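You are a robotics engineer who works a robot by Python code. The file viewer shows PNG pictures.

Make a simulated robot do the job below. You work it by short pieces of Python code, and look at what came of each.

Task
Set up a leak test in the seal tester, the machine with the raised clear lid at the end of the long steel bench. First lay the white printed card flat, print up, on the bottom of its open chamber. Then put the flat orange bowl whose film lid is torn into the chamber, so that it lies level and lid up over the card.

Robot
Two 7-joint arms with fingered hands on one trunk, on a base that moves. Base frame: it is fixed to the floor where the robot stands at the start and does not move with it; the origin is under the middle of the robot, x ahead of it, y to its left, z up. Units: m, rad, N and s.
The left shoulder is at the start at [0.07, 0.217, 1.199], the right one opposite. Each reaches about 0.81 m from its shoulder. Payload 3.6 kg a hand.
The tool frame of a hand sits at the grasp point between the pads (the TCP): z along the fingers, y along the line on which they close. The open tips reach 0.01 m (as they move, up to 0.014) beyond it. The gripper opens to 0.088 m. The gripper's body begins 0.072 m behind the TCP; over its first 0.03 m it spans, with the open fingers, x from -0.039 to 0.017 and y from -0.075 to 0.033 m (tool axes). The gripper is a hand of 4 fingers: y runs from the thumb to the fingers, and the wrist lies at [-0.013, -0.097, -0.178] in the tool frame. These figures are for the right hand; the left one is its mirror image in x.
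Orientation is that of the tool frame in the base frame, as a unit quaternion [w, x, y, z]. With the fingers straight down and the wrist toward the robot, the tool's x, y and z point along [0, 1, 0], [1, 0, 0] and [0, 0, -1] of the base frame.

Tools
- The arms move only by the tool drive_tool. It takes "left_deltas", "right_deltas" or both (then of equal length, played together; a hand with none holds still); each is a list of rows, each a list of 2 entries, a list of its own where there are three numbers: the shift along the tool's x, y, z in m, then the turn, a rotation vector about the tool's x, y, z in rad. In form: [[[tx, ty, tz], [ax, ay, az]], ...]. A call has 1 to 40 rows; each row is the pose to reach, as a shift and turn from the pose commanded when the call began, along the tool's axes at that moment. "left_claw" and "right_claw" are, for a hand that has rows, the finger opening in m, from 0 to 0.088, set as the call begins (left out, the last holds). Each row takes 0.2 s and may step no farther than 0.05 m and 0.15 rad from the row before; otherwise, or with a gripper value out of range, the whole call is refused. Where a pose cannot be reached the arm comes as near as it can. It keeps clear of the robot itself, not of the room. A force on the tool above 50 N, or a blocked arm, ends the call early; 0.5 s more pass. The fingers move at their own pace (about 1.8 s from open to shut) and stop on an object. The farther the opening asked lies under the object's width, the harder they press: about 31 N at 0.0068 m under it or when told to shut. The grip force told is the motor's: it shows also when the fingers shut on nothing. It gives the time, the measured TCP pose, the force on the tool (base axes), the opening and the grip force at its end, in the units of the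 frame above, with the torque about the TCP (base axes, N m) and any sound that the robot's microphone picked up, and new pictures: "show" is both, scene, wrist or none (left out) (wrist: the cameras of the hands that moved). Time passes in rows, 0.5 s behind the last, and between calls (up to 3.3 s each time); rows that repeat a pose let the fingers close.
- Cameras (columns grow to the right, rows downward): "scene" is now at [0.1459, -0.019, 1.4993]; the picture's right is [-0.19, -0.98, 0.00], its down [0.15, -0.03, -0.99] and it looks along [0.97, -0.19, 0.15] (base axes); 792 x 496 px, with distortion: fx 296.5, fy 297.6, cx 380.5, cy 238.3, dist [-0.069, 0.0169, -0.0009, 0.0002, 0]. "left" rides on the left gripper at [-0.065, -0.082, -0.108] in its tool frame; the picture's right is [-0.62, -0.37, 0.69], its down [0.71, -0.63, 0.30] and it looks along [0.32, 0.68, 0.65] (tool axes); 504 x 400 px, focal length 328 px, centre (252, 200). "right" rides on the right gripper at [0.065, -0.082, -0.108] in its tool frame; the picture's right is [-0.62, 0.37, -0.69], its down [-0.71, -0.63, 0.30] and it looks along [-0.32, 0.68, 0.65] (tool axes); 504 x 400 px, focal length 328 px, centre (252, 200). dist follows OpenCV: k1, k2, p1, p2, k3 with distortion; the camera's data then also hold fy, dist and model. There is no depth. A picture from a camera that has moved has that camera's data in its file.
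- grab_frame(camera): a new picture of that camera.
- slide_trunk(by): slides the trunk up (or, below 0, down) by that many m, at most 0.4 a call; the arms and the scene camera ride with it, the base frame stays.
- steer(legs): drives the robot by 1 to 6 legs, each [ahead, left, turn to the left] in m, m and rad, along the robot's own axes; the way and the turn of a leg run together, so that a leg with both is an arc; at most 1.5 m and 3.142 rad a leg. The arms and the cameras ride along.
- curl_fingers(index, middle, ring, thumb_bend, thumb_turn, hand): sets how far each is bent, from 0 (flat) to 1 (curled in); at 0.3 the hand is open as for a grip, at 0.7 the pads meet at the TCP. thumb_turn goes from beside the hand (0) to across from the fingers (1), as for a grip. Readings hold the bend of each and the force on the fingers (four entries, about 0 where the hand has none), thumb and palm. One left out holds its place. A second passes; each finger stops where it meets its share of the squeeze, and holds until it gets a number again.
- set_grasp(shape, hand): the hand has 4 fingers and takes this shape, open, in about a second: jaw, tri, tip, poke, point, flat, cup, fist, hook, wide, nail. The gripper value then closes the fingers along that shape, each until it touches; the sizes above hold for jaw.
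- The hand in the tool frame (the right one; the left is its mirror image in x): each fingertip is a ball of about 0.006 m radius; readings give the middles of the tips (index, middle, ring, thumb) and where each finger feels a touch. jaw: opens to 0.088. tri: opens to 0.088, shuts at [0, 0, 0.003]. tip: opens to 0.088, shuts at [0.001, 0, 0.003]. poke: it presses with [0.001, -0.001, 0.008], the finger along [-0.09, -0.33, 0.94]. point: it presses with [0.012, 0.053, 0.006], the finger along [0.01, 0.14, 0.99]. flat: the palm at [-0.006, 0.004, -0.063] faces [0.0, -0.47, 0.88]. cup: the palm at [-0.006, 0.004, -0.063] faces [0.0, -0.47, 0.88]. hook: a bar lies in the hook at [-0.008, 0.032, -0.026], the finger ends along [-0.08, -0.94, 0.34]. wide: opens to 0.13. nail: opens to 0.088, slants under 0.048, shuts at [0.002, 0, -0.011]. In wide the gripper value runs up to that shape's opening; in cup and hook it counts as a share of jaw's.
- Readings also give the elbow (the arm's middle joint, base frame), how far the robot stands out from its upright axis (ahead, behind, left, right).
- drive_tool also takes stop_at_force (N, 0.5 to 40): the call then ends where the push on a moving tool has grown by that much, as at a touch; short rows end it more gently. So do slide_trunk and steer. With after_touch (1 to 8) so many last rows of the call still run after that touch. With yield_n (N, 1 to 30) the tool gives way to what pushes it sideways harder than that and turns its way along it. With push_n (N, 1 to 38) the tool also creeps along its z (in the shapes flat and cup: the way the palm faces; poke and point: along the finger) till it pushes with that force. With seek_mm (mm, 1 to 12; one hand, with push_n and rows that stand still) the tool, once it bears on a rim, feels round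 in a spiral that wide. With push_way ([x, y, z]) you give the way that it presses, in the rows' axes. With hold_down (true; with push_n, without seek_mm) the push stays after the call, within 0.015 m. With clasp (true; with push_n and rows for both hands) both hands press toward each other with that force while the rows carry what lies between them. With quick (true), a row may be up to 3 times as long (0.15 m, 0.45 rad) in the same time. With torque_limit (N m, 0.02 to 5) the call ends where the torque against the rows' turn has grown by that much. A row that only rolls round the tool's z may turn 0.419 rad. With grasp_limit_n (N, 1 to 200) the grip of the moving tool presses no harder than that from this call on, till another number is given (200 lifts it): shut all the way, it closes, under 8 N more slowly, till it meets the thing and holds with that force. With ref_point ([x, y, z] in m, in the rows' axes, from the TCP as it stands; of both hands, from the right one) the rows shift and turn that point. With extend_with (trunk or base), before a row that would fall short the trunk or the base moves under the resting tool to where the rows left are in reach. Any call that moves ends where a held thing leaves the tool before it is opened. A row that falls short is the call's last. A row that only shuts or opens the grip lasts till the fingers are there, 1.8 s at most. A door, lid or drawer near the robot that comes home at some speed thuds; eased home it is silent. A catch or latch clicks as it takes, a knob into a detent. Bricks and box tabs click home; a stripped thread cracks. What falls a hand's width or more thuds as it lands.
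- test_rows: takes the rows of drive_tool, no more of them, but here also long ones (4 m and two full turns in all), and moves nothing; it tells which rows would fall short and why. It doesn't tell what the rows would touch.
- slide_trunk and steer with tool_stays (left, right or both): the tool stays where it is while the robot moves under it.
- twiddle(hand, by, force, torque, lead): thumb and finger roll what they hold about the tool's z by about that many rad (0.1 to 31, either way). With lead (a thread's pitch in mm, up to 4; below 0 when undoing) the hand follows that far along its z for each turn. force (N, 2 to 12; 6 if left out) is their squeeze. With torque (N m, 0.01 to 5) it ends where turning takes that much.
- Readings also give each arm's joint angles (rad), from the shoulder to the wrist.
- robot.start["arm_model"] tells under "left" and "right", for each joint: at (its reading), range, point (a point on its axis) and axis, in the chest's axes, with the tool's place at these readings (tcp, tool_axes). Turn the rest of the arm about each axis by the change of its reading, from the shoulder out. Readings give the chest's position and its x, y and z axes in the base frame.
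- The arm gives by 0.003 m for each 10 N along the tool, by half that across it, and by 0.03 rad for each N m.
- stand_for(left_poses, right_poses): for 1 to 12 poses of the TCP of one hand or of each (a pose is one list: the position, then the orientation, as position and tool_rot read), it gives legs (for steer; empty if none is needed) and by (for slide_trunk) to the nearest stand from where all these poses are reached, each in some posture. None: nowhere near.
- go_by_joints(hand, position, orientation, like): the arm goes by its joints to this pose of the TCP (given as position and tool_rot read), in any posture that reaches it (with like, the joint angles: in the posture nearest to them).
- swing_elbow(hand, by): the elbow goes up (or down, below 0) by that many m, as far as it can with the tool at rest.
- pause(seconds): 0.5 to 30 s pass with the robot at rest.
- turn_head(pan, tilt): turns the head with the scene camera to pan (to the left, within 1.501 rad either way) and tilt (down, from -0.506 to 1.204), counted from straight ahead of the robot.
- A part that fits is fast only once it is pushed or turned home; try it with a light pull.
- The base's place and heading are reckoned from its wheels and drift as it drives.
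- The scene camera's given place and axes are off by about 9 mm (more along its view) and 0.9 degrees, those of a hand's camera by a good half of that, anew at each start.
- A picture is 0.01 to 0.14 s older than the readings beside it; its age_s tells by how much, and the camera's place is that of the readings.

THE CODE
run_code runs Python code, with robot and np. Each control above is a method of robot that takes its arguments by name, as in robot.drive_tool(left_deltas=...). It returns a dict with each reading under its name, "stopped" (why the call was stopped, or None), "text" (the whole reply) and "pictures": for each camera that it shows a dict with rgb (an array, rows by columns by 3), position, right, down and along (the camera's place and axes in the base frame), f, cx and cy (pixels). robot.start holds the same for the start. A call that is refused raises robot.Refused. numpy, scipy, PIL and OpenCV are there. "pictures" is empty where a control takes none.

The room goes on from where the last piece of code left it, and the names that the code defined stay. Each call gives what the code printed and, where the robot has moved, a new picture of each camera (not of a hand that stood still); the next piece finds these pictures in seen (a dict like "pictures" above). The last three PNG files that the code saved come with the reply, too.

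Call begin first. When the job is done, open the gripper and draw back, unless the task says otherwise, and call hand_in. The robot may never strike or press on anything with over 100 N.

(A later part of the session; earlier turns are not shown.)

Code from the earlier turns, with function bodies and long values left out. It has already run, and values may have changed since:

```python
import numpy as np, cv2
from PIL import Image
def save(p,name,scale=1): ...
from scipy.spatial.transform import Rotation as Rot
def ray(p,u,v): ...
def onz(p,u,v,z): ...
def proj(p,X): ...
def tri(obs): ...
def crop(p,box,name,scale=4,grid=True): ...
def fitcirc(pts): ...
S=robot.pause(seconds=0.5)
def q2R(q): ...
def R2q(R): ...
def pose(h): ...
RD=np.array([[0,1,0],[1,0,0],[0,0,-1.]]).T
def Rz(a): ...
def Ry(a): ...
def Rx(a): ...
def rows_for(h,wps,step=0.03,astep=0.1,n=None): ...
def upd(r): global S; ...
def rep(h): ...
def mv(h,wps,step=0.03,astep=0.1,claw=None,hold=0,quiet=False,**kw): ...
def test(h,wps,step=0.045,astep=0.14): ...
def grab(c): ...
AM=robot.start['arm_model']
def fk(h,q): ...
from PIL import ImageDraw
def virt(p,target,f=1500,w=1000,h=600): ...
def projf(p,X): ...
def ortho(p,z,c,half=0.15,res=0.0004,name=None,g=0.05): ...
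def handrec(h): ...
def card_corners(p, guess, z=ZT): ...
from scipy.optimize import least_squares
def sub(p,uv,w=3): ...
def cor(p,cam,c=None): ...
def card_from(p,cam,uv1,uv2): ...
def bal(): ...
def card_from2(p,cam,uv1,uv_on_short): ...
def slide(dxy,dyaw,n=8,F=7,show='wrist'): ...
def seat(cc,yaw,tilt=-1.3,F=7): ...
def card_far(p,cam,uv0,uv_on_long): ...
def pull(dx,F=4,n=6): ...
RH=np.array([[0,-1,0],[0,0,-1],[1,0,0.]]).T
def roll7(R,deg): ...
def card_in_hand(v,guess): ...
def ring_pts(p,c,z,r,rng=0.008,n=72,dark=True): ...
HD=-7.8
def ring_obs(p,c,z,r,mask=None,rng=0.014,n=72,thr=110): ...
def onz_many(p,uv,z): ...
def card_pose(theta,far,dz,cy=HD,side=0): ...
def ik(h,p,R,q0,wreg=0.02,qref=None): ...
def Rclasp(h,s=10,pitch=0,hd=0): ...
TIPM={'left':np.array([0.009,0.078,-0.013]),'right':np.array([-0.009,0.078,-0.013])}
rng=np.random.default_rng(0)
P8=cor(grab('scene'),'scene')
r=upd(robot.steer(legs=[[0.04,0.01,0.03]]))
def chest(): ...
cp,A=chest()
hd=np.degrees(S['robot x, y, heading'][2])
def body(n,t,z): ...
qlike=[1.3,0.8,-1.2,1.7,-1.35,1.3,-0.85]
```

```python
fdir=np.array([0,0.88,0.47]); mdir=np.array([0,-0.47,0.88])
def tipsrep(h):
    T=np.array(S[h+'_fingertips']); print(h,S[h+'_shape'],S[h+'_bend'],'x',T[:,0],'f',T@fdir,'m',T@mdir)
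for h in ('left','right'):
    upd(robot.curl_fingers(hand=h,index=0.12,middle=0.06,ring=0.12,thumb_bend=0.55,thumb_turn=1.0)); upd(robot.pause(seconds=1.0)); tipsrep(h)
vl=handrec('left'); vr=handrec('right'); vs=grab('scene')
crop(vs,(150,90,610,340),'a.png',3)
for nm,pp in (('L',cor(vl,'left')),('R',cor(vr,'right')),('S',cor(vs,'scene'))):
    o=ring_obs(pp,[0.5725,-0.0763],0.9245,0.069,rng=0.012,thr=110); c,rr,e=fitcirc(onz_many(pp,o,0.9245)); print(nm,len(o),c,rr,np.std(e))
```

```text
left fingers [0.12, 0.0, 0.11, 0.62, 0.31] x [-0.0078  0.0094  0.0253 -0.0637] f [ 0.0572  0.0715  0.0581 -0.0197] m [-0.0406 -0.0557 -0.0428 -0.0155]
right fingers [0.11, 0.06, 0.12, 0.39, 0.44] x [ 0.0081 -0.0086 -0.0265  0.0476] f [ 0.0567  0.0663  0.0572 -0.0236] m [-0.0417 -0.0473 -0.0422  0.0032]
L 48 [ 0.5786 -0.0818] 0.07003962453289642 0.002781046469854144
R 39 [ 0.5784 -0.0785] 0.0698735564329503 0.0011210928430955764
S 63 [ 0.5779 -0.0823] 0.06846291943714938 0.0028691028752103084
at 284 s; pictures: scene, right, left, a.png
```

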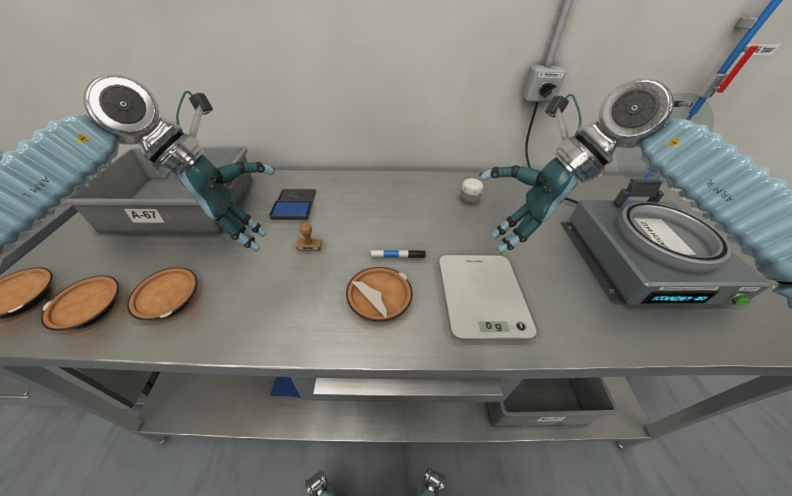

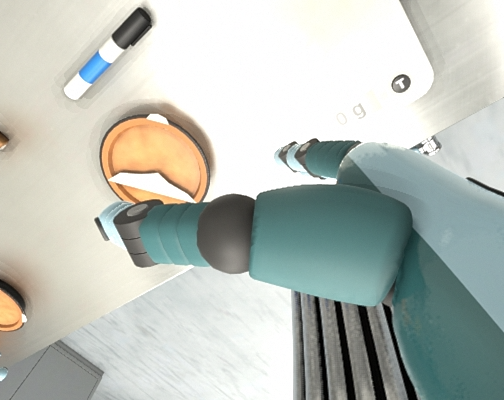

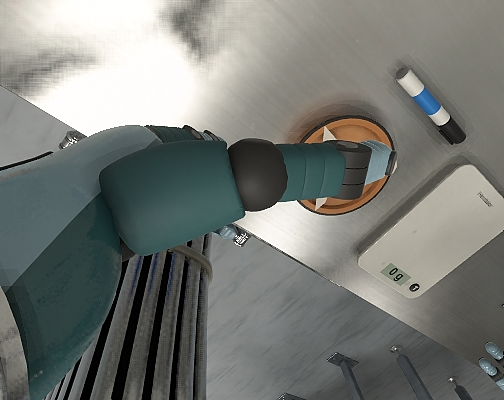

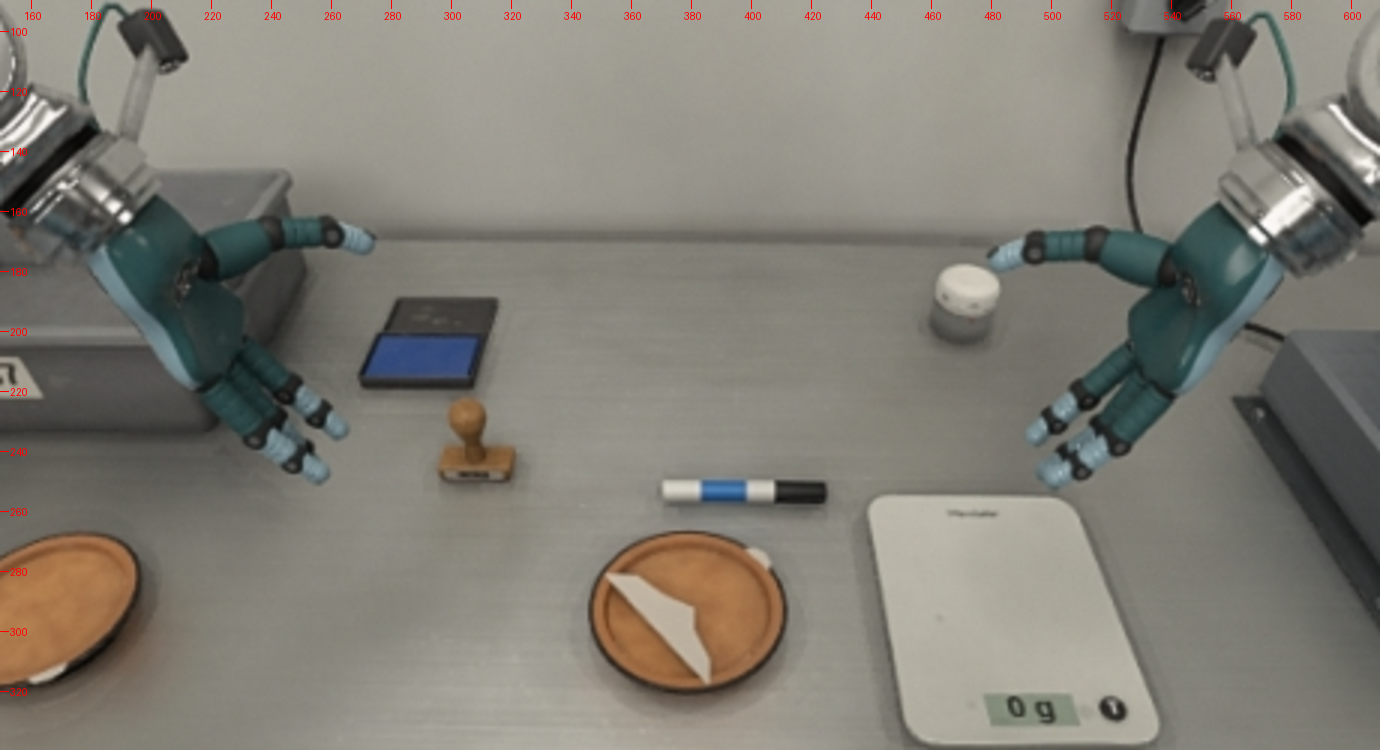

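```python
upd(robot.pause(seconds=2.0)); tipsrep('left'); tipsrep('right')
for h in ('left','right'):
    r=upd(robot.curl_fingers(hand=h,index=0.12,middle=0.06,ring=0.12,thumb_bend=0.55,thumb_turn=1.0)); tipsrep(h); print(r['stopped'],S[h+'_finger forces'])
    upd(robot.pause(seconds=1.0)); tipsrep(h)
print(r['text'])
```

```text
left fingers [0.12, 0.0, 0.11, 0.39, 0.37] x [-0.0078  0.0094  0.0253 -0.0555] f [ 0.0572  0.0715  0.0581 -0.0269] m [-0.0406 -0.0557 -0.0428 -0.0004]
right fingers [0.11, 0.06, 0.12, 0.33, 1.0] x [ 0.0081 -0.0086 -0.0265 -0.0009] f [ 0.0567  0.0663  0.0572 -0.0271] m [-0.0417 -0.0473 -0.0422  0.0198]
left fingers [0.12, 0.0, 0.11, 0.39, 0.39] x [-0.0078  0.0094  0.0253 -0.0522] f [ 0.0572  0.0715  0.0581 -0.0275] m [-0.0406 -0.0557 -0.0428  0.0023]
None [0.0, 0.0, 0.1, 0.0, 0.0, 0.0]
left fingers [0.12, 0.0, 0.11, 0.39, 0.43] x [-0.0078  0.0094  0.0253 -0.0503] f [ 0.0572  0.0715  0.0581 -0.026 ] m [-0.0406 -0.0557 -0.0428  0.004 ]
right fingers [0.11, 0.06, 0.12, 0.1, 1.0] x [ 0.0081 -0.0086 -0.0265 -0.002 ] f [ 0.0567  0.0663  0.0572 -0.0279] m [-0.0417 -0.0473 -0.0422  0.0193]
None [0.1, 0.1, 0.0, 0.0, 0.0, 0.1]
right fingers [0.11, 0.06, 0.12, 0.1, 1.0] x [ 0.0081 -0.0086 -0.0265 -0.002 ] f [ 0.0567  0.0663  0.0572 -0.0279] m [-0.0417 -0.0473 -0.0422  0.0193]
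time: 289.1
left_position: [0.5811, 0.0855, 1.1697]
left_tool_rot: [-0.045, 0.06, 0.808, -0.585]
left_wrist_force: [1.0, -0.2, -0.3]
left_mean force: [-0.01, 0.31, -0.05]
left_moment: [0.02, -0.03, 0.03]
left_finger_gap: 0.0886
left_grip_force: 0.1
left_shape: fingers
left_bend: [0.12, 0.0, 0.11, 0.39, 0.46]
left_finger forces: [0.0, 0.0, 0.1, 0.1, 0.1, 0.0]
left_fingertips: [[-0.0078, 0.0697, -0.0089], [0.0094, 0.0895, -0.0155], [0.0253, 0.0716, -0.0104], [-0.0468, -0.0255, -0.0077]]
left_joint angles: [1.361, 1.045, -1.054, 1.672, -1.145, 1.553, -0.909]
left_elbow: [0.3424, 0.4055, 1.2094]
right_position: [0.5299, -0.2418, 1.1698]
right_tool_rot: [-0.587, 0.806, -0.059, 0.042]
right_wrist_force: [-0.2, 0.0, 0.5]
right_mean force: [0.05, 0.09, -0.35]
right_moment: [0.0, 0.0, -0.02]
right_finger_gap: 0.0905
right_grip_force: 0.0
right_shape: fingers
right_bend: [0.11, 0.06, 0.12, 0.1, 1.0]
right_finger forces: [0.1, 0.1, 0.0, 0.0, 0.0, 0.1]
right_fingertips: [[0.0081, 0.0698, -0.0101], [-0.0086, 0.0809, -0.0105], [-0.0265, 0.0705, -0.0103], [-0.002, -0.0338, 0.0039]]
right_joint angles: [1.354, 1.086, -1.052, 1.698, -1.133, 1.545, -0.908]
right_elbow: [0.2086, -0.4776, 1.211]
trunk travel left (down, up): [-0.721, 0.219]
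robot x, y, heading: [0.0487, -0.0071, -0.141]
stands out: [0.597, 0.319, 0.518, 0.523]
chest position: [0.0515, -0.0033, 1.231]
chest axes: [[0.9904, -0.1381, 0.0], [0.1381, 0.9904, 0.0], [0.0, 0.0, 1.0]]
head pan, tilt: [0.0, 0.749]
at 290 s; pictures: scene, right
```

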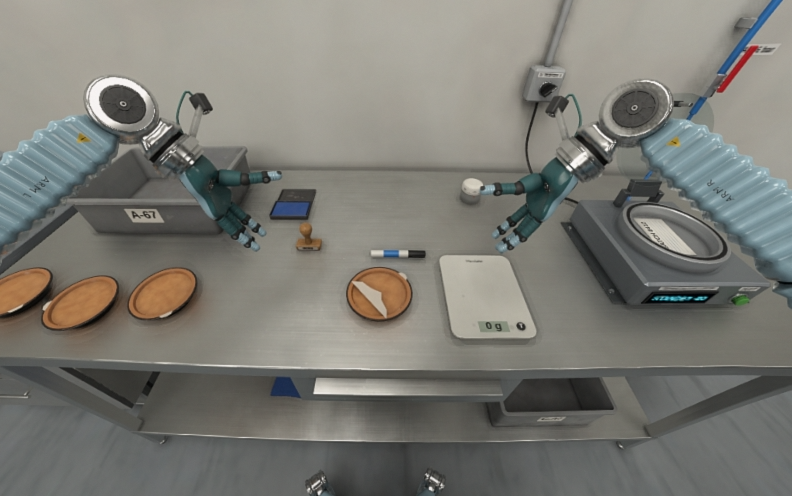

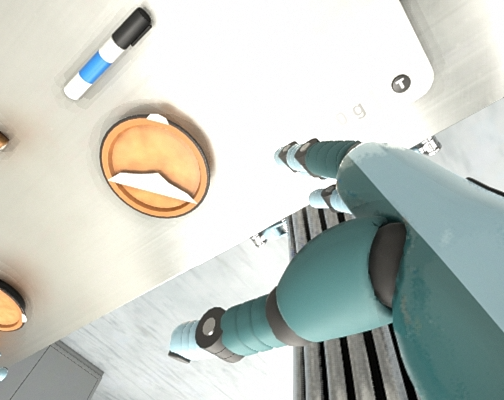

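```python
upd(robot.drive_tool(left_deltas=[[[0,0,0],[0,0,0]]]*2,grasp_limit_n=200))
upd(robot.set_grasp(shape='jaw',hand='left')); upd(robot.pause(seconds=1.0)); tipsrep('left')
r=upd(robot.curl_fingers(hand='left',index=0.12,middle=0.06,ring=0.12,thumb_bend=0.45,thumb_turn=1.0)); tipsrep('left')
upd(robot.pause(seconds=2.0)); tipsrep('left'); tipsrep('right')
```

```text
left jaw [0.31, 0.3, 0.3, 0.36, 0.97] x [-0.0044  0.009   0.0234 -0.0011] f [ 0.0429  0.0461  0.0447 -0.0431] m [-0.0201 -0.0213 -0.0226  0.0244]
left fingers [0.12, 0.06, 0.12, 0.36, 1.0] x [-0.0071  0.0089  0.0248 -0.0003] f [ 0.0565  0.0679  0.0569 -0.0283] m [-0.04   -0.0475 -0.0416  0.0186]
left fingers [0.12, 0.06, 0.12, 0.37, 1.0] x [-0.0071  0.0089  0.0248 -0.0009] f [ 0.0565  0.0679  0.0569 -0.0272] m [-0.04   -0.0475 -0.0416  0.0185]
right fingers [0.11, 0.06, 0.12, 0.1, 1.0] x [ 0.0081 -0.0086 -0.0265 -0.002 ] f [ 0.0567  0.0663  0.0572 -0.0279] m [-0.0417 -0.0473 -0.0422  0.0193]
at 296 s; pictures: scene
```

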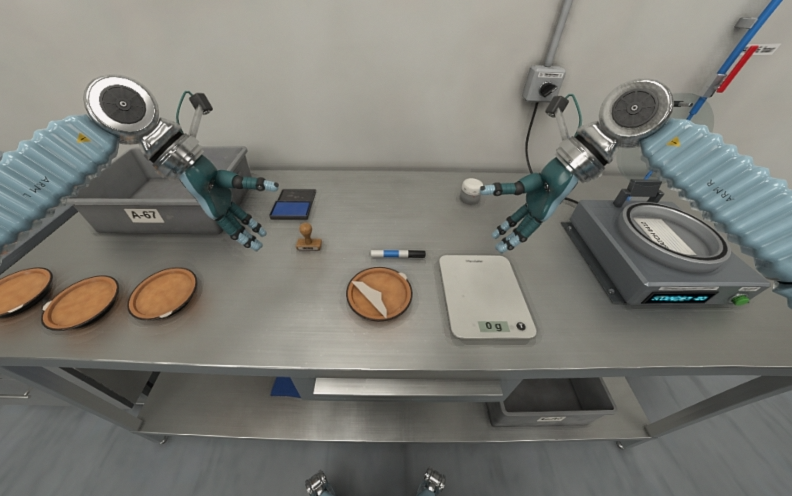

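```python
for h in ('left','right'):
    upd(robot.curl_fingers(hand=h,middle=0.11)); upd(robot.pause(seconds=1.0)); tipsrep(h)
def rfit(X,r0=None):
    X=X[:,:2]; c,rr,e=fitcirc(X)
    s=least_squares(lambda x:np.linalg.norm(X-x[:2],axis=1)-x[2],np.r_[c,rr],loss='cauchy',f_scale=0.0005)
    return s.x,np.median(np.abs(s.fun))
def find_ring(pp,c,z,r,mask=None,thr=110,name=''):
    c=np.array(c[:2])
    for rg in (0.014,0.007):
        o=ring_obs(pp,c,z,r,mask,rng=rg,thr=thr)
        if len(o)<8: print(name,'few'); return None
        x,e=rfit(onz_many(pp,o,z)); c=x[:2]
    print(name,len(o),x,round(e,5)); return x
def three():
    global vl,vr,vs
    vl=cor(handrec('left'),'left'); vr=cor(handrec('right'),'right'); vs=cor(grab('scene'),'scene')
three()
ZR=0.9255
cs=[find_ring(pp,[0.578,-0.08],ZR,0.069,name=n) for n,pp in (('L',vl),('R',vr),('S',vs))]
BC=np.r_[np.mean([c[:2] for c in cs],0),ZR]; print(BC)
hd=np.degrees(S['robot x, y, heading'][2]); ea=Rz(hd)@np.array([1.,0,0]); et=Rz(hd)@np.array([0,1.,0])
def refpt(h):
    T=np.array(S[h+'_fingertips']); return (T[0]+T[2])/2
def clasp_pose(h,c,out,dz,s=5,pitch=0):
    sg=1 if h=='left' else -1
    R=Rclasp(h,s,pitch,hd); return np.array(c)+sg*et*(0.0747+out)+[0,0,dz]-R@refpt(h),R
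def mv2(wl,wr,step=0.02,astep=0.08,hold=0,quiet=False,**kw):
    ns=[]
    pl,Rl=pose('left'); pr,Rr=pose('right')
    for (a,A),(b,B) in zip(wl,wr):
        k=max(1,*[int(np.ceil(x)) for x in (np.linalg.norm(a-pl)/step,np.linalg.norm(b-pr)/step,Rot.from_matrix(Rl.T@A).magnitude()/astep,Rot.from_matrix(Rr.T@B).magnitude()/astep)])
        ns.append(k); pl,Rl,pr,Rr=a,A,b,B
    L=rows_for('left',wl,n=ns); R=rows_for('right',wr,n=ns); L+=[L[-1]]*hold; R+=[R[-1]]*hold
    if kw.pop('test',False):
        t=robot.test_rows(left_deltas=L,right_deltas=R); print(t['text']); return t
    r=upd(robot.drive_tool(left_deltas=L,right_deltas=R,**kw))
    if not quiet: rep('left'); rep('right')
    return r
wl=[clasp_pose('left',BC,0.02,0.05)]; wr=[clasp_pose('right',BC,0.02,0.05)]
t=mv2(wl+[clasp_pose('left',BC,0.0,-0.004)],wr+[clasp_pose('right',BC,0.0,-0.004)],test=True)
```

```text
left fingers [0.12, 0.11, 0.12, 0.35, 1.0] x [-0.0071  0.0088  0.0248 -0.0009] f [ 0.0565  0.0641  0.0569 -0.0272] m [-0.04   -0.041  -0.0416  0.0185]
right fingers [0.11, 0.11, 0.12, 0.09, 1.0] x [ 0.0081 -0.0091 -0.0265 -0.002 ] f [ 0.0567  0.0649  0.0572 -0.0279] m [-0.0417 -0.0403 -0.0422  0.0193]
L 66 [ 0.5807 -0.0835  0.0689] 0.00032
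R 39 [ 0.5787 -0.0783  0.0692] 0.00039
S 68 [ 0.5782 -0.0833  0.069 ] 0.00031
[ 0.5792 -0.0817  0.9255]
every row is in reach
left fingertips at the last pose, as now bent (base frame): [[0.606, -0.011, 0.922], [0.59, -0.008, 0.915], [0.575, -0.005, 0.922], [0.593, -0.061, 1.012]]
right fingertips at the last pose, as now bent (base frame): [[0.586, -0.157, 0.922], [0.569, -0.153, 0.914], [0.552, -0.153, 0.921], [0.583, -0.103, 1.012]]
at 300 s; pictures: scene
```

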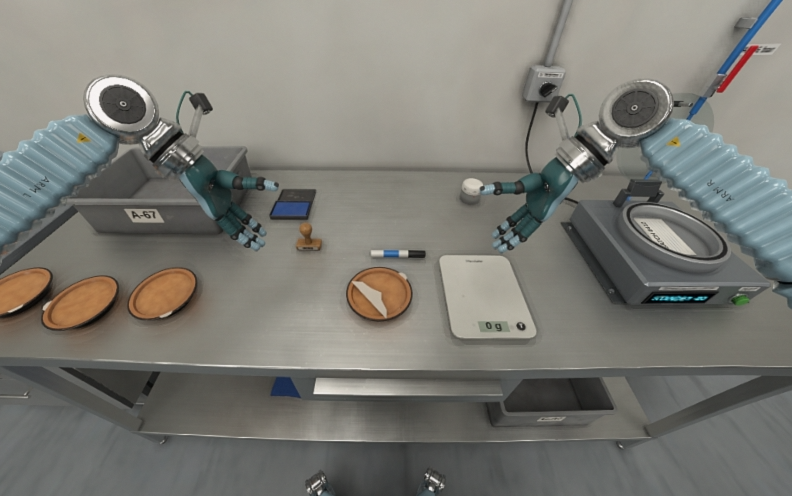

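```python
mv2(wl,wr,step=0.02,hold=3)
three()
def overlay(p,name,box=None,scale=3,extra=[]):
    I=Image.fromarray(p['rgb']); box=box or (0,0,I.width,I.height); I=I.crop(box).resize(((box[2]-box[0])*scale,(box[3]-box[1])*scale),Image.BICUBIC); dr=ImageDraw.Draw(I)
    pts=[]
    for h in ('left','right'):
        a,R=pose(h); pts+=list(np.array(S[h+'_fingertips'])@R.T+a)
    for u in projf(p,np.array(pts+list(extra))):
        u=(u+0.5-np.array(box[:2]))*scale; dr.ellipse([u[0]-2,u[1]-2,u[0]+2,u[1]+2],fill=(255,0,0))
    I.save(name)
overlay(vl,'a.png',scale=2); overlay(vr,'b.png',scale=2); overlay(vs,'c.png',(280,170,480,340),5)
```

```text
left t 302.6 stop None p [ 0.5954 -0.0255  1.0367] z [-0.1271 -0.9112 -0.3918] y [ 0.0547  0.388  -0.92  ] F [0.1, 0.2, -0.3] gap 0.0895 grip 0.0 q [1.236, 0.754, -1.23, 1.597, -1.44, 1.311, -0.812] elb [0.3846, 0.3408, 1.1656]
right t 302.6 stop None p [ 0.5804 -0.1386  1.037 ] z [ 0.1265  0.9103 -0.3941] y [-0.0505 -0.3909 -0.9191] F [0.2, 0.8, 0.2] gap 0.0904 grip 0.2 q [1.234, 0.771, -1.229, 1.597, -1.433, 1.312, -0.833] elb [0.2765, -0.4293, 1.1673]
at 303 s; pictures: scene, right, left, a.png, b.png, c.png
```

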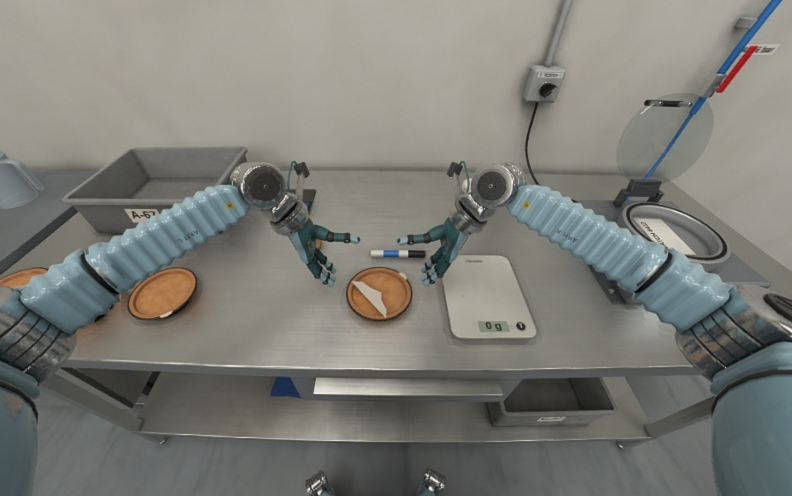

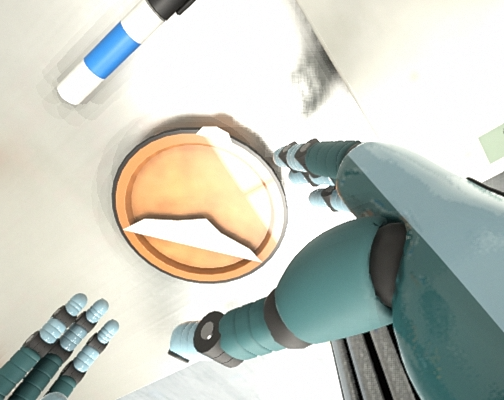

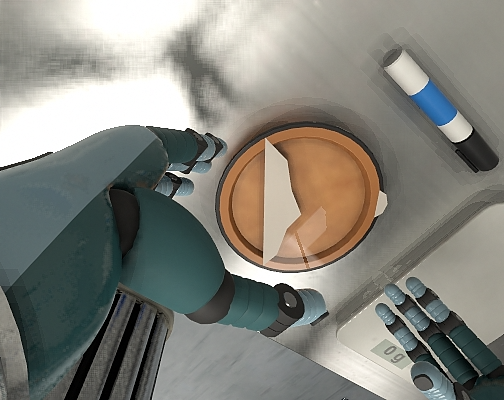

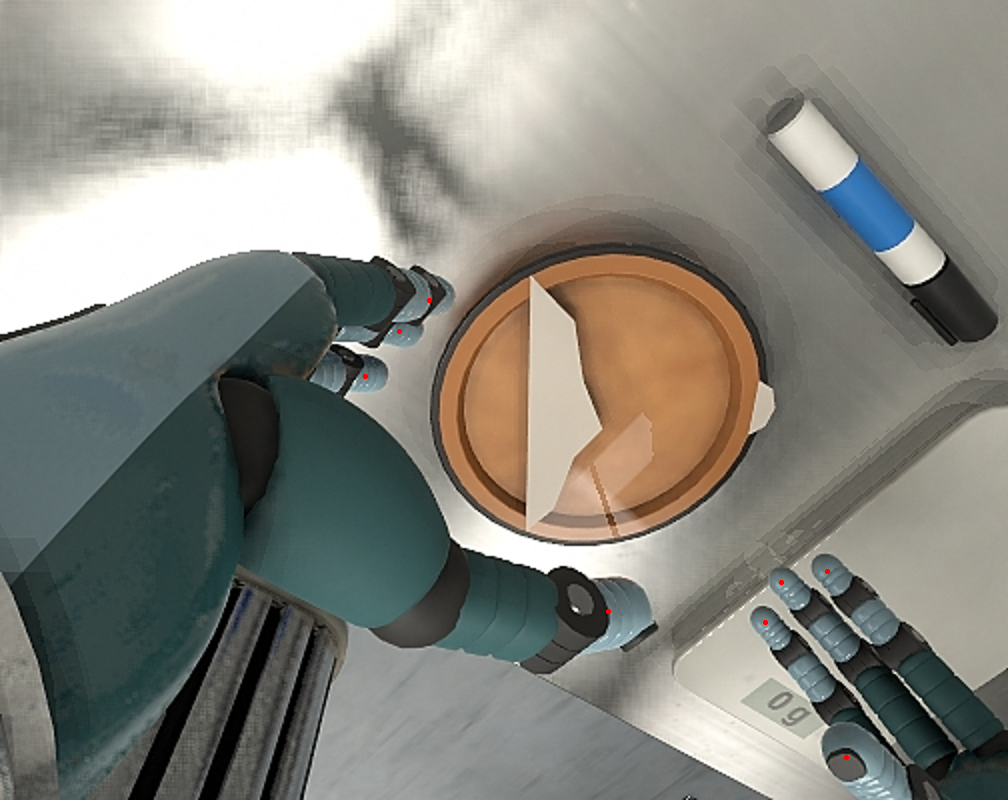

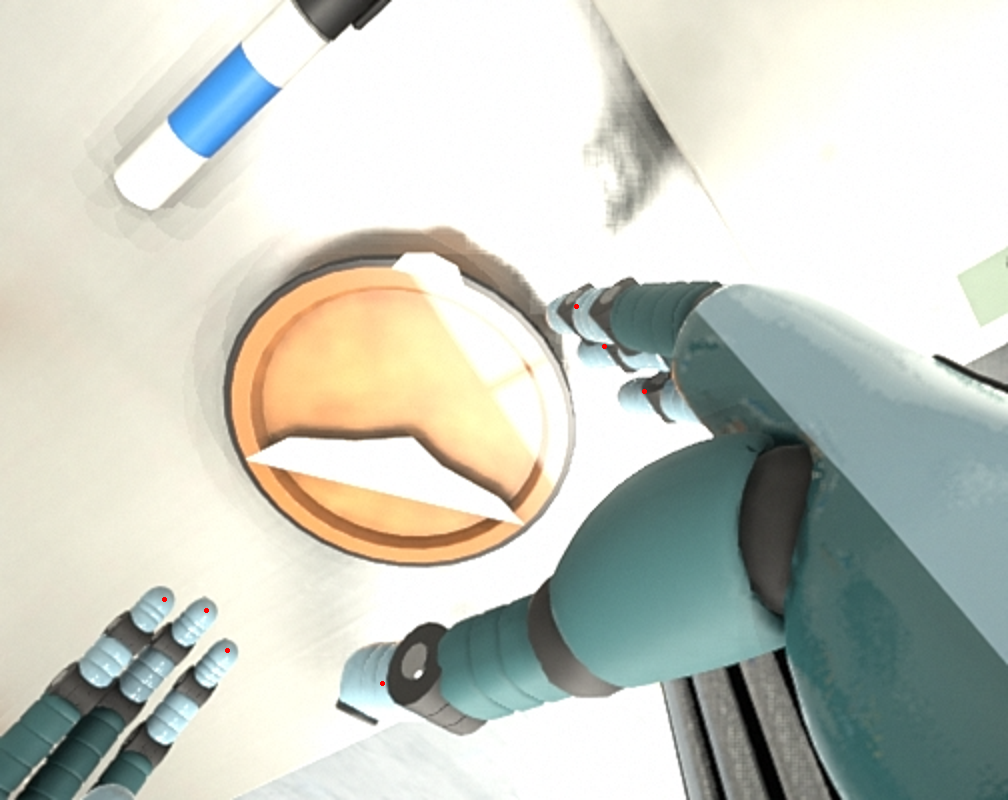

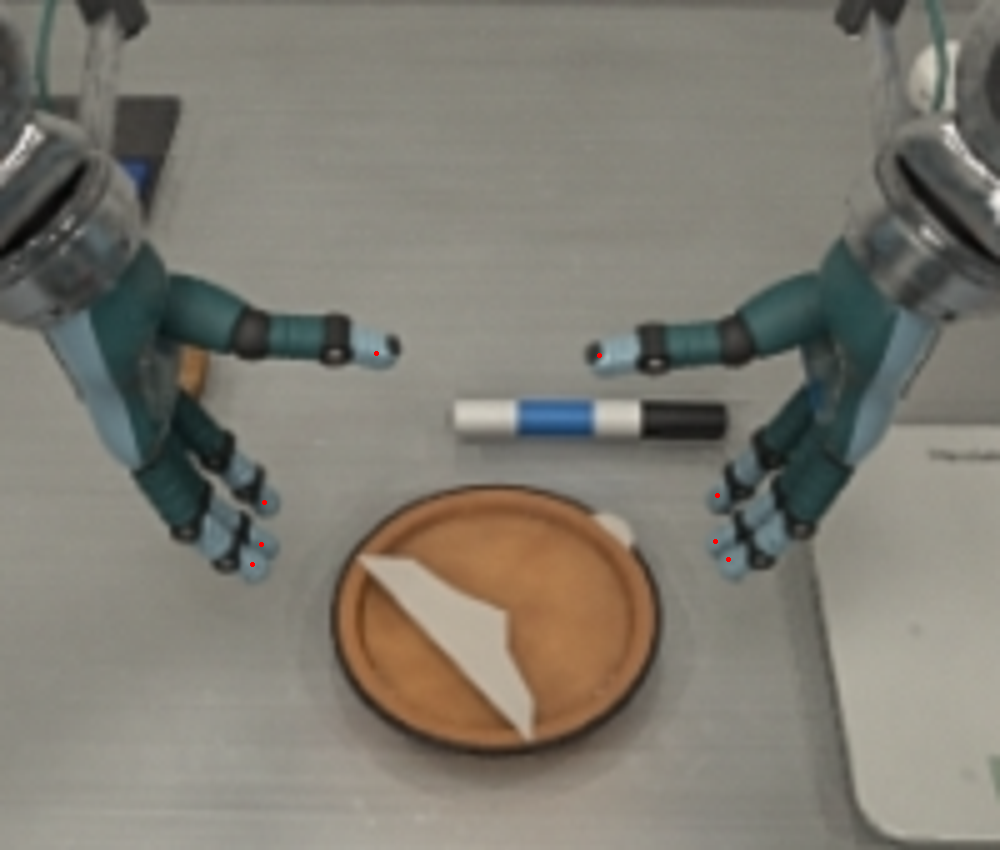

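```python
pr,Rr=pose('right'); pl,Rl=pose('left')
for nm,a,b in (('tip',(827,571),(717,495)),('DIP',(853,603),(738,483)),('PIP',(903,648),(773,447))):
    X,e=tri([(vl,a[0]/2-.5,a[1]/2-.5),(vs,280+b[0]/5-.5,170+b[1]/5-.5)]); print(nm,'out',-(X-BC)@et,'z',X[2],'tool',Rr.T@(X-pr),e)
rawL=handrec('left'); rawR=handrec('right'); rawS=grab('scene')
crop(rawL,(150,120,250,210),'a.png',9); crop(rawR,(255,125,355,215),'b.png',9)
I=Image.new('RGB',(1400,700)); crop(rawL,(360,260,460,360),'t1.png',7); crop(rawR,(30,275,130,375),'t2.png',7)
I.paste(Image.open('t1.png'),(0,0)); I.paste(Image.open('t2.png'),(700,0)); import os; os.remove('t1.png'); os.remove('t2.png'); I.save('c.png')
```

```text
tip out 0.09242960176077329 z 0.9771588408878158 tool [ 0.0082  0.0693 -0.0098] [0.0002, 0.0002]
DIP out 0.10026370156917475 z 0.9875932402137069 tool [ 0.0064  0.0628 -0.0211] [0.0007, 0.0007]
PIP out 0.11215184512559824 z 1.0052619927431896 tool [ 0.0088  0.0513 -0.039 ] [0.0, 0.0]
at 303 s; pictures: a.png, b.png, c.png
```

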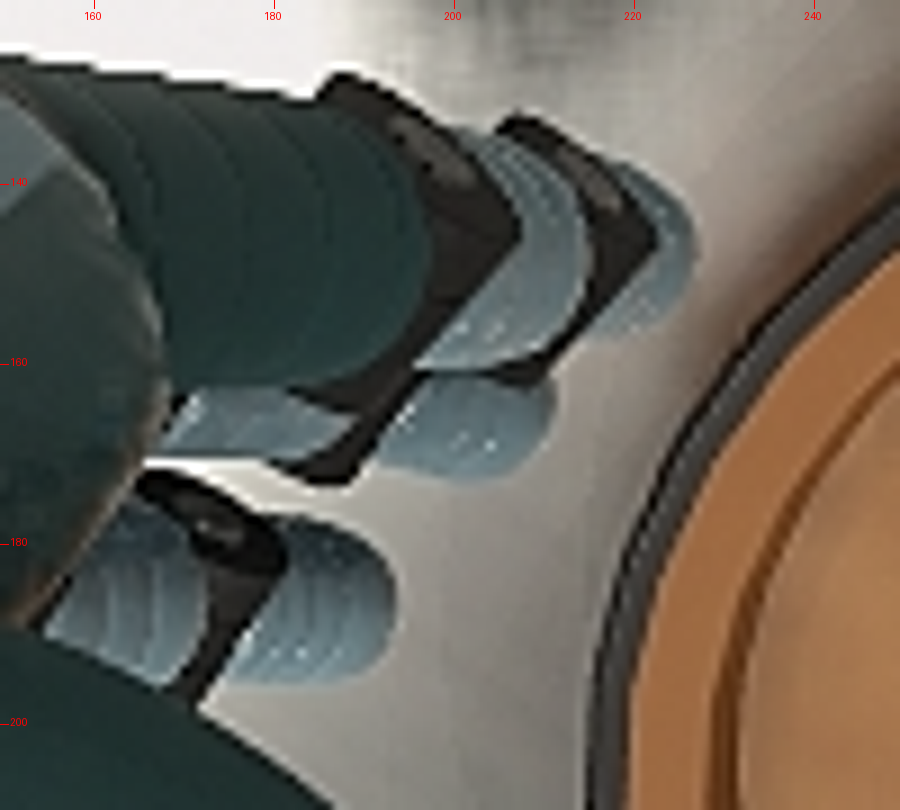

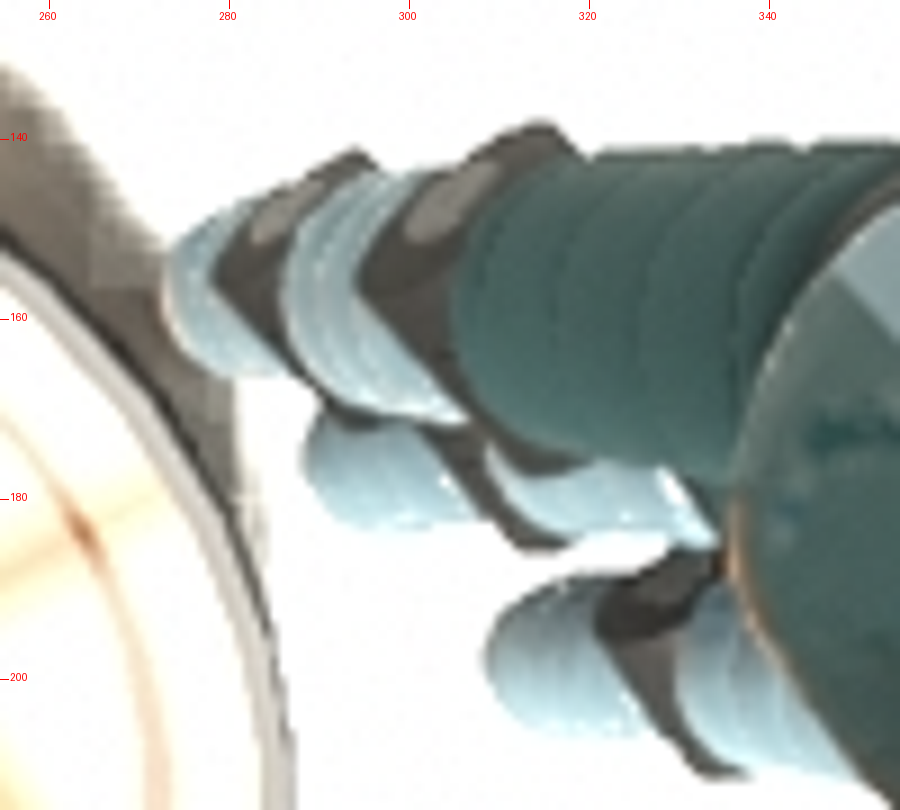

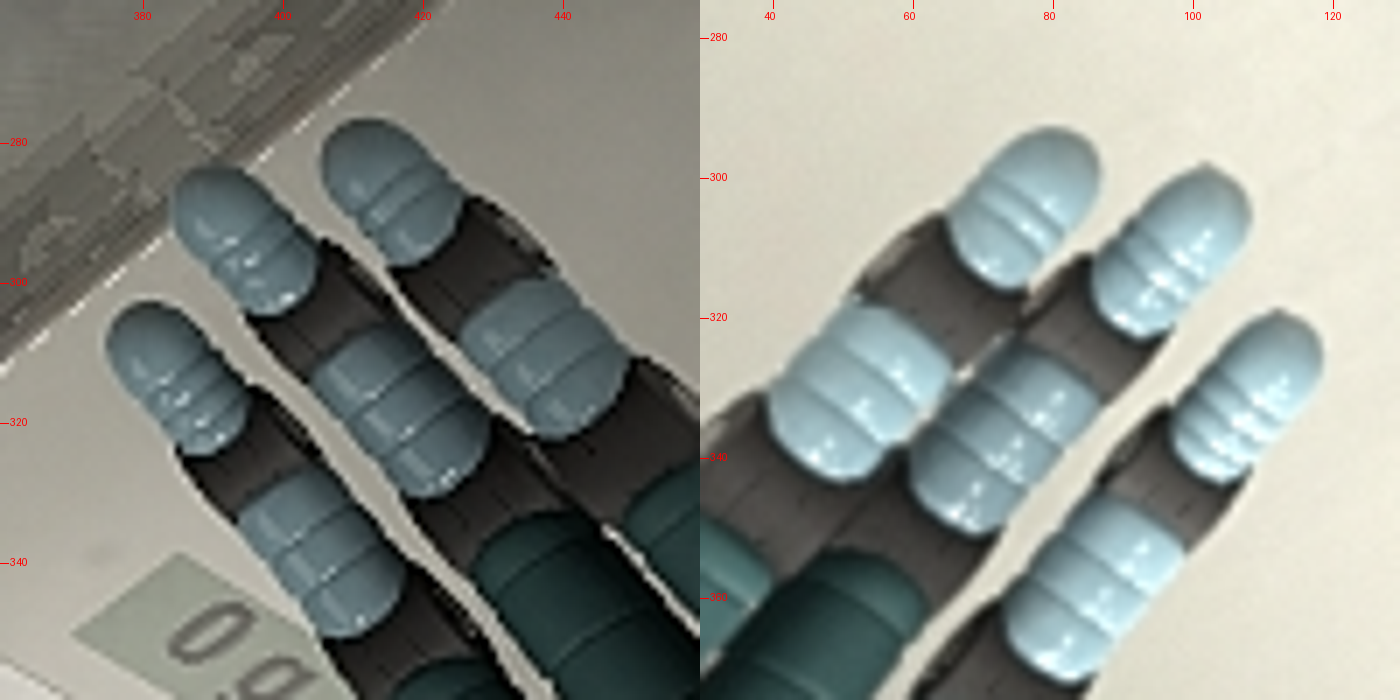

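```python
for h in ('left','right'):
    upd(robot.set_grasp(shape='flat',hand=h))
upd(robot.pause(seconds=2.0)); tipsrep('left'); tipsrep('right')
for h in ('left','right'):
    upd(robot.curl_fingers(hand=h,index=0.08,middle=0.055,ring=0.08)); upd(robot.pause(seconds=1.0)); tipsrep(h)
```

```text
left flat [0.0, 0.0, 0.0, 0.7, 0.0] x [-0.0092  0.0084  0.0279 -0.0343] f [0.0616 0.07   0.0627 0.0231] m [-0.0555 -0.0568 -0.0556 -0.057 ]
right flat [0.01, 0.0, 0.0, 0.32, 0.01] x [ 0.0101 -0.0088 -0.0288  0.0341] f [0.0606 0.0717 0.0622 0.0224] m [-0.0518 -0.0559 -0.0562 -0.0564]
left fingers [0.08, 0.05, 0.08, 0.73, 0.06] x [-0.0087  0.0091  0.0264 -0.0343] f [0.059  0.0684 0.0594 0.0231] m [-0.0468 -0.0496 -0.0463 -0.057 ]
right fingers [0.08, 0.05, 0.08, 0.74, 0.06] x [ 0.0081 -0.0092 -0.0255  0.0347] f [0.0588 0.0686 0.0593 0.0222] m [-0.0451 -0.0486 -0.0461 -0.0575]
at 310 s; pictures: scene, right, left
```

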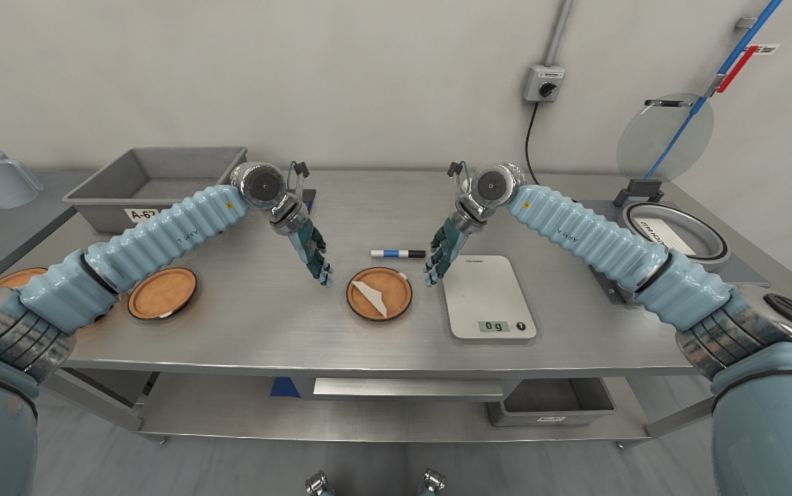

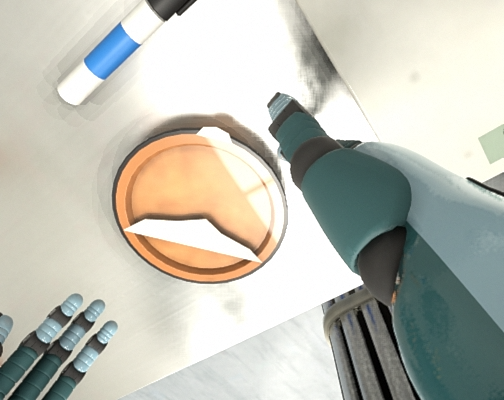

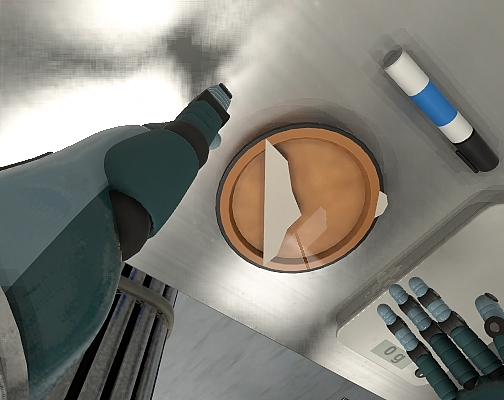

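```python
for h in ('left','right'):
    upd(robot.curl_fingers(hand=h,middle=0.085)); upd(robot.pause(seconds=1.0)); tipsrep(h)
SS=-2
wl=[clasp_pose('left',BC,0.014,0.03,SS),clasp_pose('left',BC,0.014,0.002,SS)]; wr=[clasp_pose('right',BC,0.014,0.03,SS),clasp_pose('right',BC,0.014,0.002,SS)]
t=mv2(wl,wr,test=True)
mv2(wl[:1],wr[:1],step=0.01,astep=0.04,hold=2)
three()
cs=[find_ring(pp,BC,ZR,0.069,name=n) for n,pp in (('L',vl),('R',vr),('S',vs))]
overlay(vs,'c.png',(280,150,480,340),5)
```

```text
left fingers [0.08, 0.08, 0.08, 0.73, 0.06] x [-0.0087  0.0088  0.0264 -0.0343] f [0.059  0.0671 0.0594 0.0231] m [-0.0468 -0.045  -0.0463 -0.057 ]
right fingers [0.08, 0.08, 0.08, 0.74, 0.06] x [ 0.0081 -0.0092 -0.0255  0.0347] f [0.0588 0.0664 0.0593 0.0222] m [-0.0451 -0.0447 -0.0461 -0.0575]
every row is in reach
left fingertips at the last pose, as now bent (base frame): [[0.611, 0.004, 0.927], [0.593, 0.005, 0.92], [0.576, 0.009, 0.926], [0.637, 0.01, 0.964]]
right fingertips at the last pose, as now bent (base frame): [[0.582, -0.172, 0.927], [0.566, -0.17, 0.919], [0.549, -0.169, 0.926], [0.607, -0.187, 0.963]]
left t 315.7 stop None p [ 0.5946 -0.042   1.0131] z [-0.1178 -0.8595 -0.4974] y [ 0.0679  0.4927 -0.8675] F [0.6, -0.1, -0.5] gap 0.0303 grip 0.1 q [1.269, 0.667, -1.3, 1.562, -1.541, 1.344, -0.733] elb [0.3943, 0.3198, 1.1711]
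right t 315.7 stop None p [ 0.5813 -0.1245  1.0123] z [ 0.1266  0.8538 -0.505 ] y [-0.0723 -0.4998 -0.8631] F [-0.3, 0.6, 0.8] gap 0.031 grip 0.1 q [1.264, 0.696, -1.299, 1.583, -1.541, 1.346, -0.74] elb [0.2894, -0.4133, 1.1695]
L 69 [ 0.5817 -0.0837  0.0687] 0.00013
R 46 [ 0.5792 -0.0805  0.0692] 0.00039
S 68 [ 0.5781 -0.0834  0.0689] 0.00032
at 316 s; pictures: scene, right, left, c.png
```

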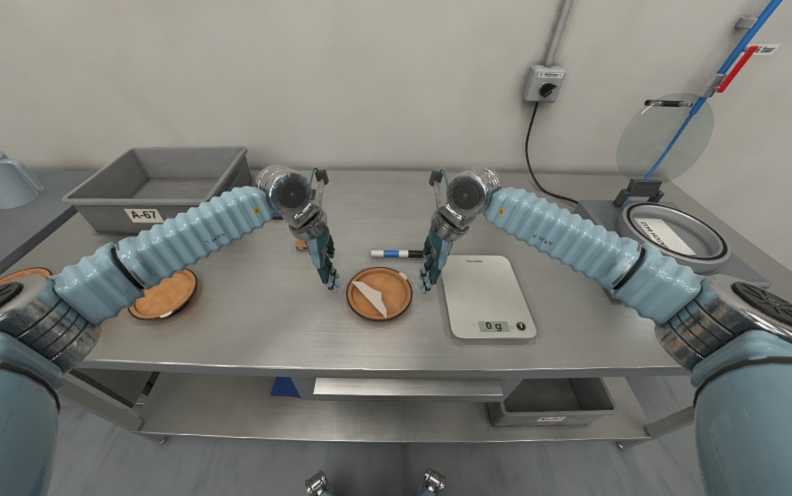

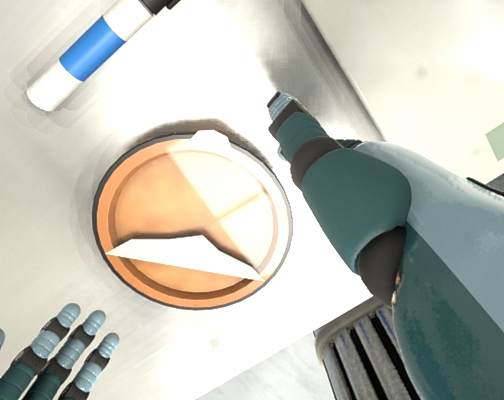

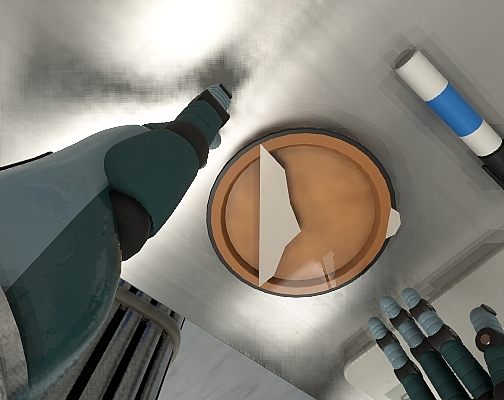

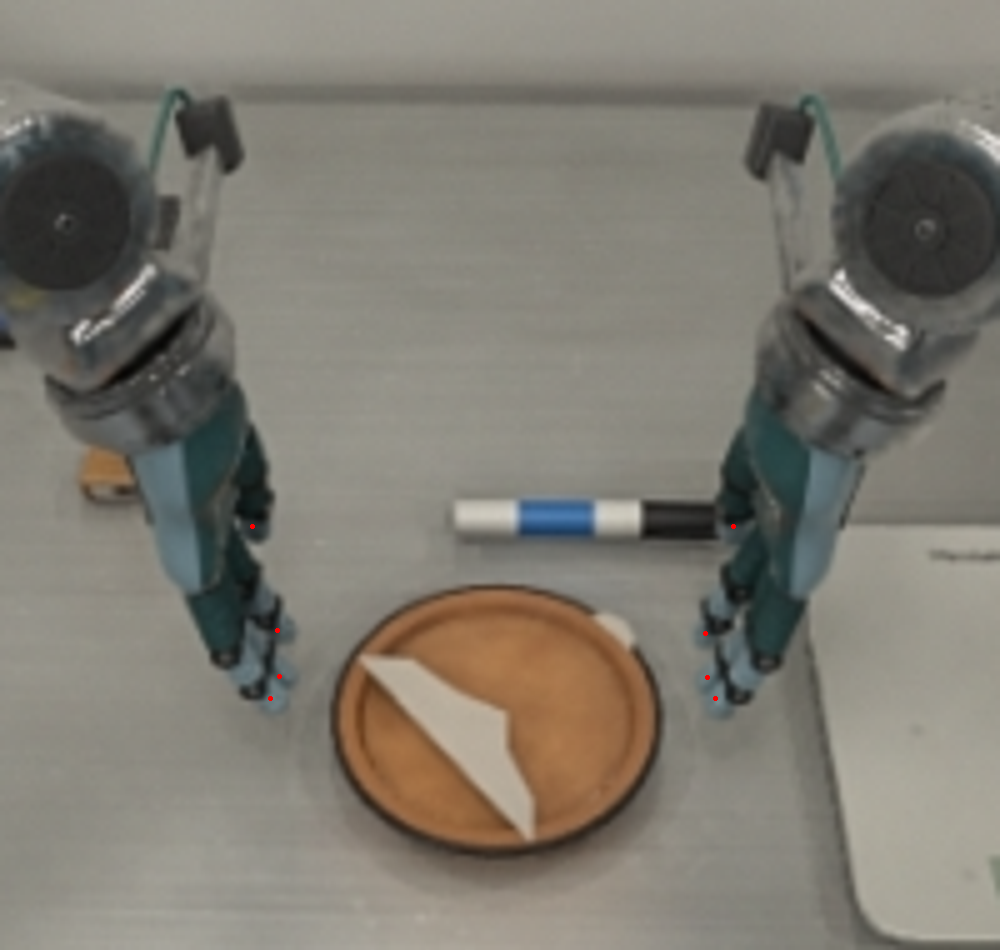

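```python
BC=np.array([0.5795,-0.0825,ZR])
def wtips(h):
    a,R=pose(h); return np.array(S[h+'_fingertips'])@R.T+a
mv2([clasp_pose('left',BC,0.014,0.0,SS)],[clasp_pose('right',BC,0.014,0.0,SS)],step=0.006,hold=2,quiet=True)
zt={}
for h in ('left','right'):
    mv(h,[clasp_pose(h,BC,0.014,-0.016,SS)],step=0.0007,stop_at_force=2.5)
    print(S[h+'_finger forces'],S.get(h+'_touch')); T=wtips(h); print(T); zt[h]=T[1,2]
    p,R=pose(h); mv(h,[(p+[0,0,0.004],R)],hold=2,quiet=True); print(wtips(h)[1])
print(zt)
```

```text
left t 321.7 stop stopped in row 19 (left hand): the force on the tool changed by as much as was asked; the commanded pose now lies on the row's line, as far along as the tool got p [ 0.5961 -0.0445  0.9724] z [-0.1212 -0.8554 -0.5036] y [ 0.0707  0.4986 -0.8639] F [-1.1, -0.7, 2.6] gap 0.0303 grip 1.1 q [1.21, 0.648, -1.332, 1.522, -1.581, 1.279, -0.77] elb [0.3946, 0.3144, 1.151]
[0.1, 1.8, 0.1, 0.1, 0.0, 0.0] [None, [0.0072, 0.0868, -0.0045], None, None]
[[0.6116 0.0028 0.9151]
 [0.5937 0.0032 0.9071]
 [0.5768 0.0073 0.9146]
 [0.6382 0.0081 0.9514]]
[0.5914 0.0061 0.9104]
right t 327.2 stop stopped in row 21 (right hand): the force on the tool changed by as much as was asked; the commanded pose now lies on the row's line, as far along as the tool got p [ 0.5823 -0.125   0.9715] z [ 0.1229  0.8552 -0.5035] y [-0.0697 -0.4987 -0.864 ] F [0.6, -0.1, 0.3] gap 0.031 grip 0.9 q [1.204, 0.684, -1.328, 1.55, -1.58, 1.279, -0.775] elb [0.2863, -0.4101, 1.152]
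[0.0, 1.3, 0.0, 0.0, 0.1, 0.0] [None, [-0.0055, 0.0871, -0.0062], None, None]
[[ 0.5837 -0.173   0.9143]
 [ 0.5652 -0.171   0.9072]
 [ 0.5503 -0.1693  0.9137]
 [ 0.6084 -0.1877  0.9514]]
[ 0.5676 -0.1704  0.9116]
{'left': np.float64(0.9071127984962707), 'right': np.float64(0.9071547372609475)}
at 328 s; pictures: scene, right, left
```

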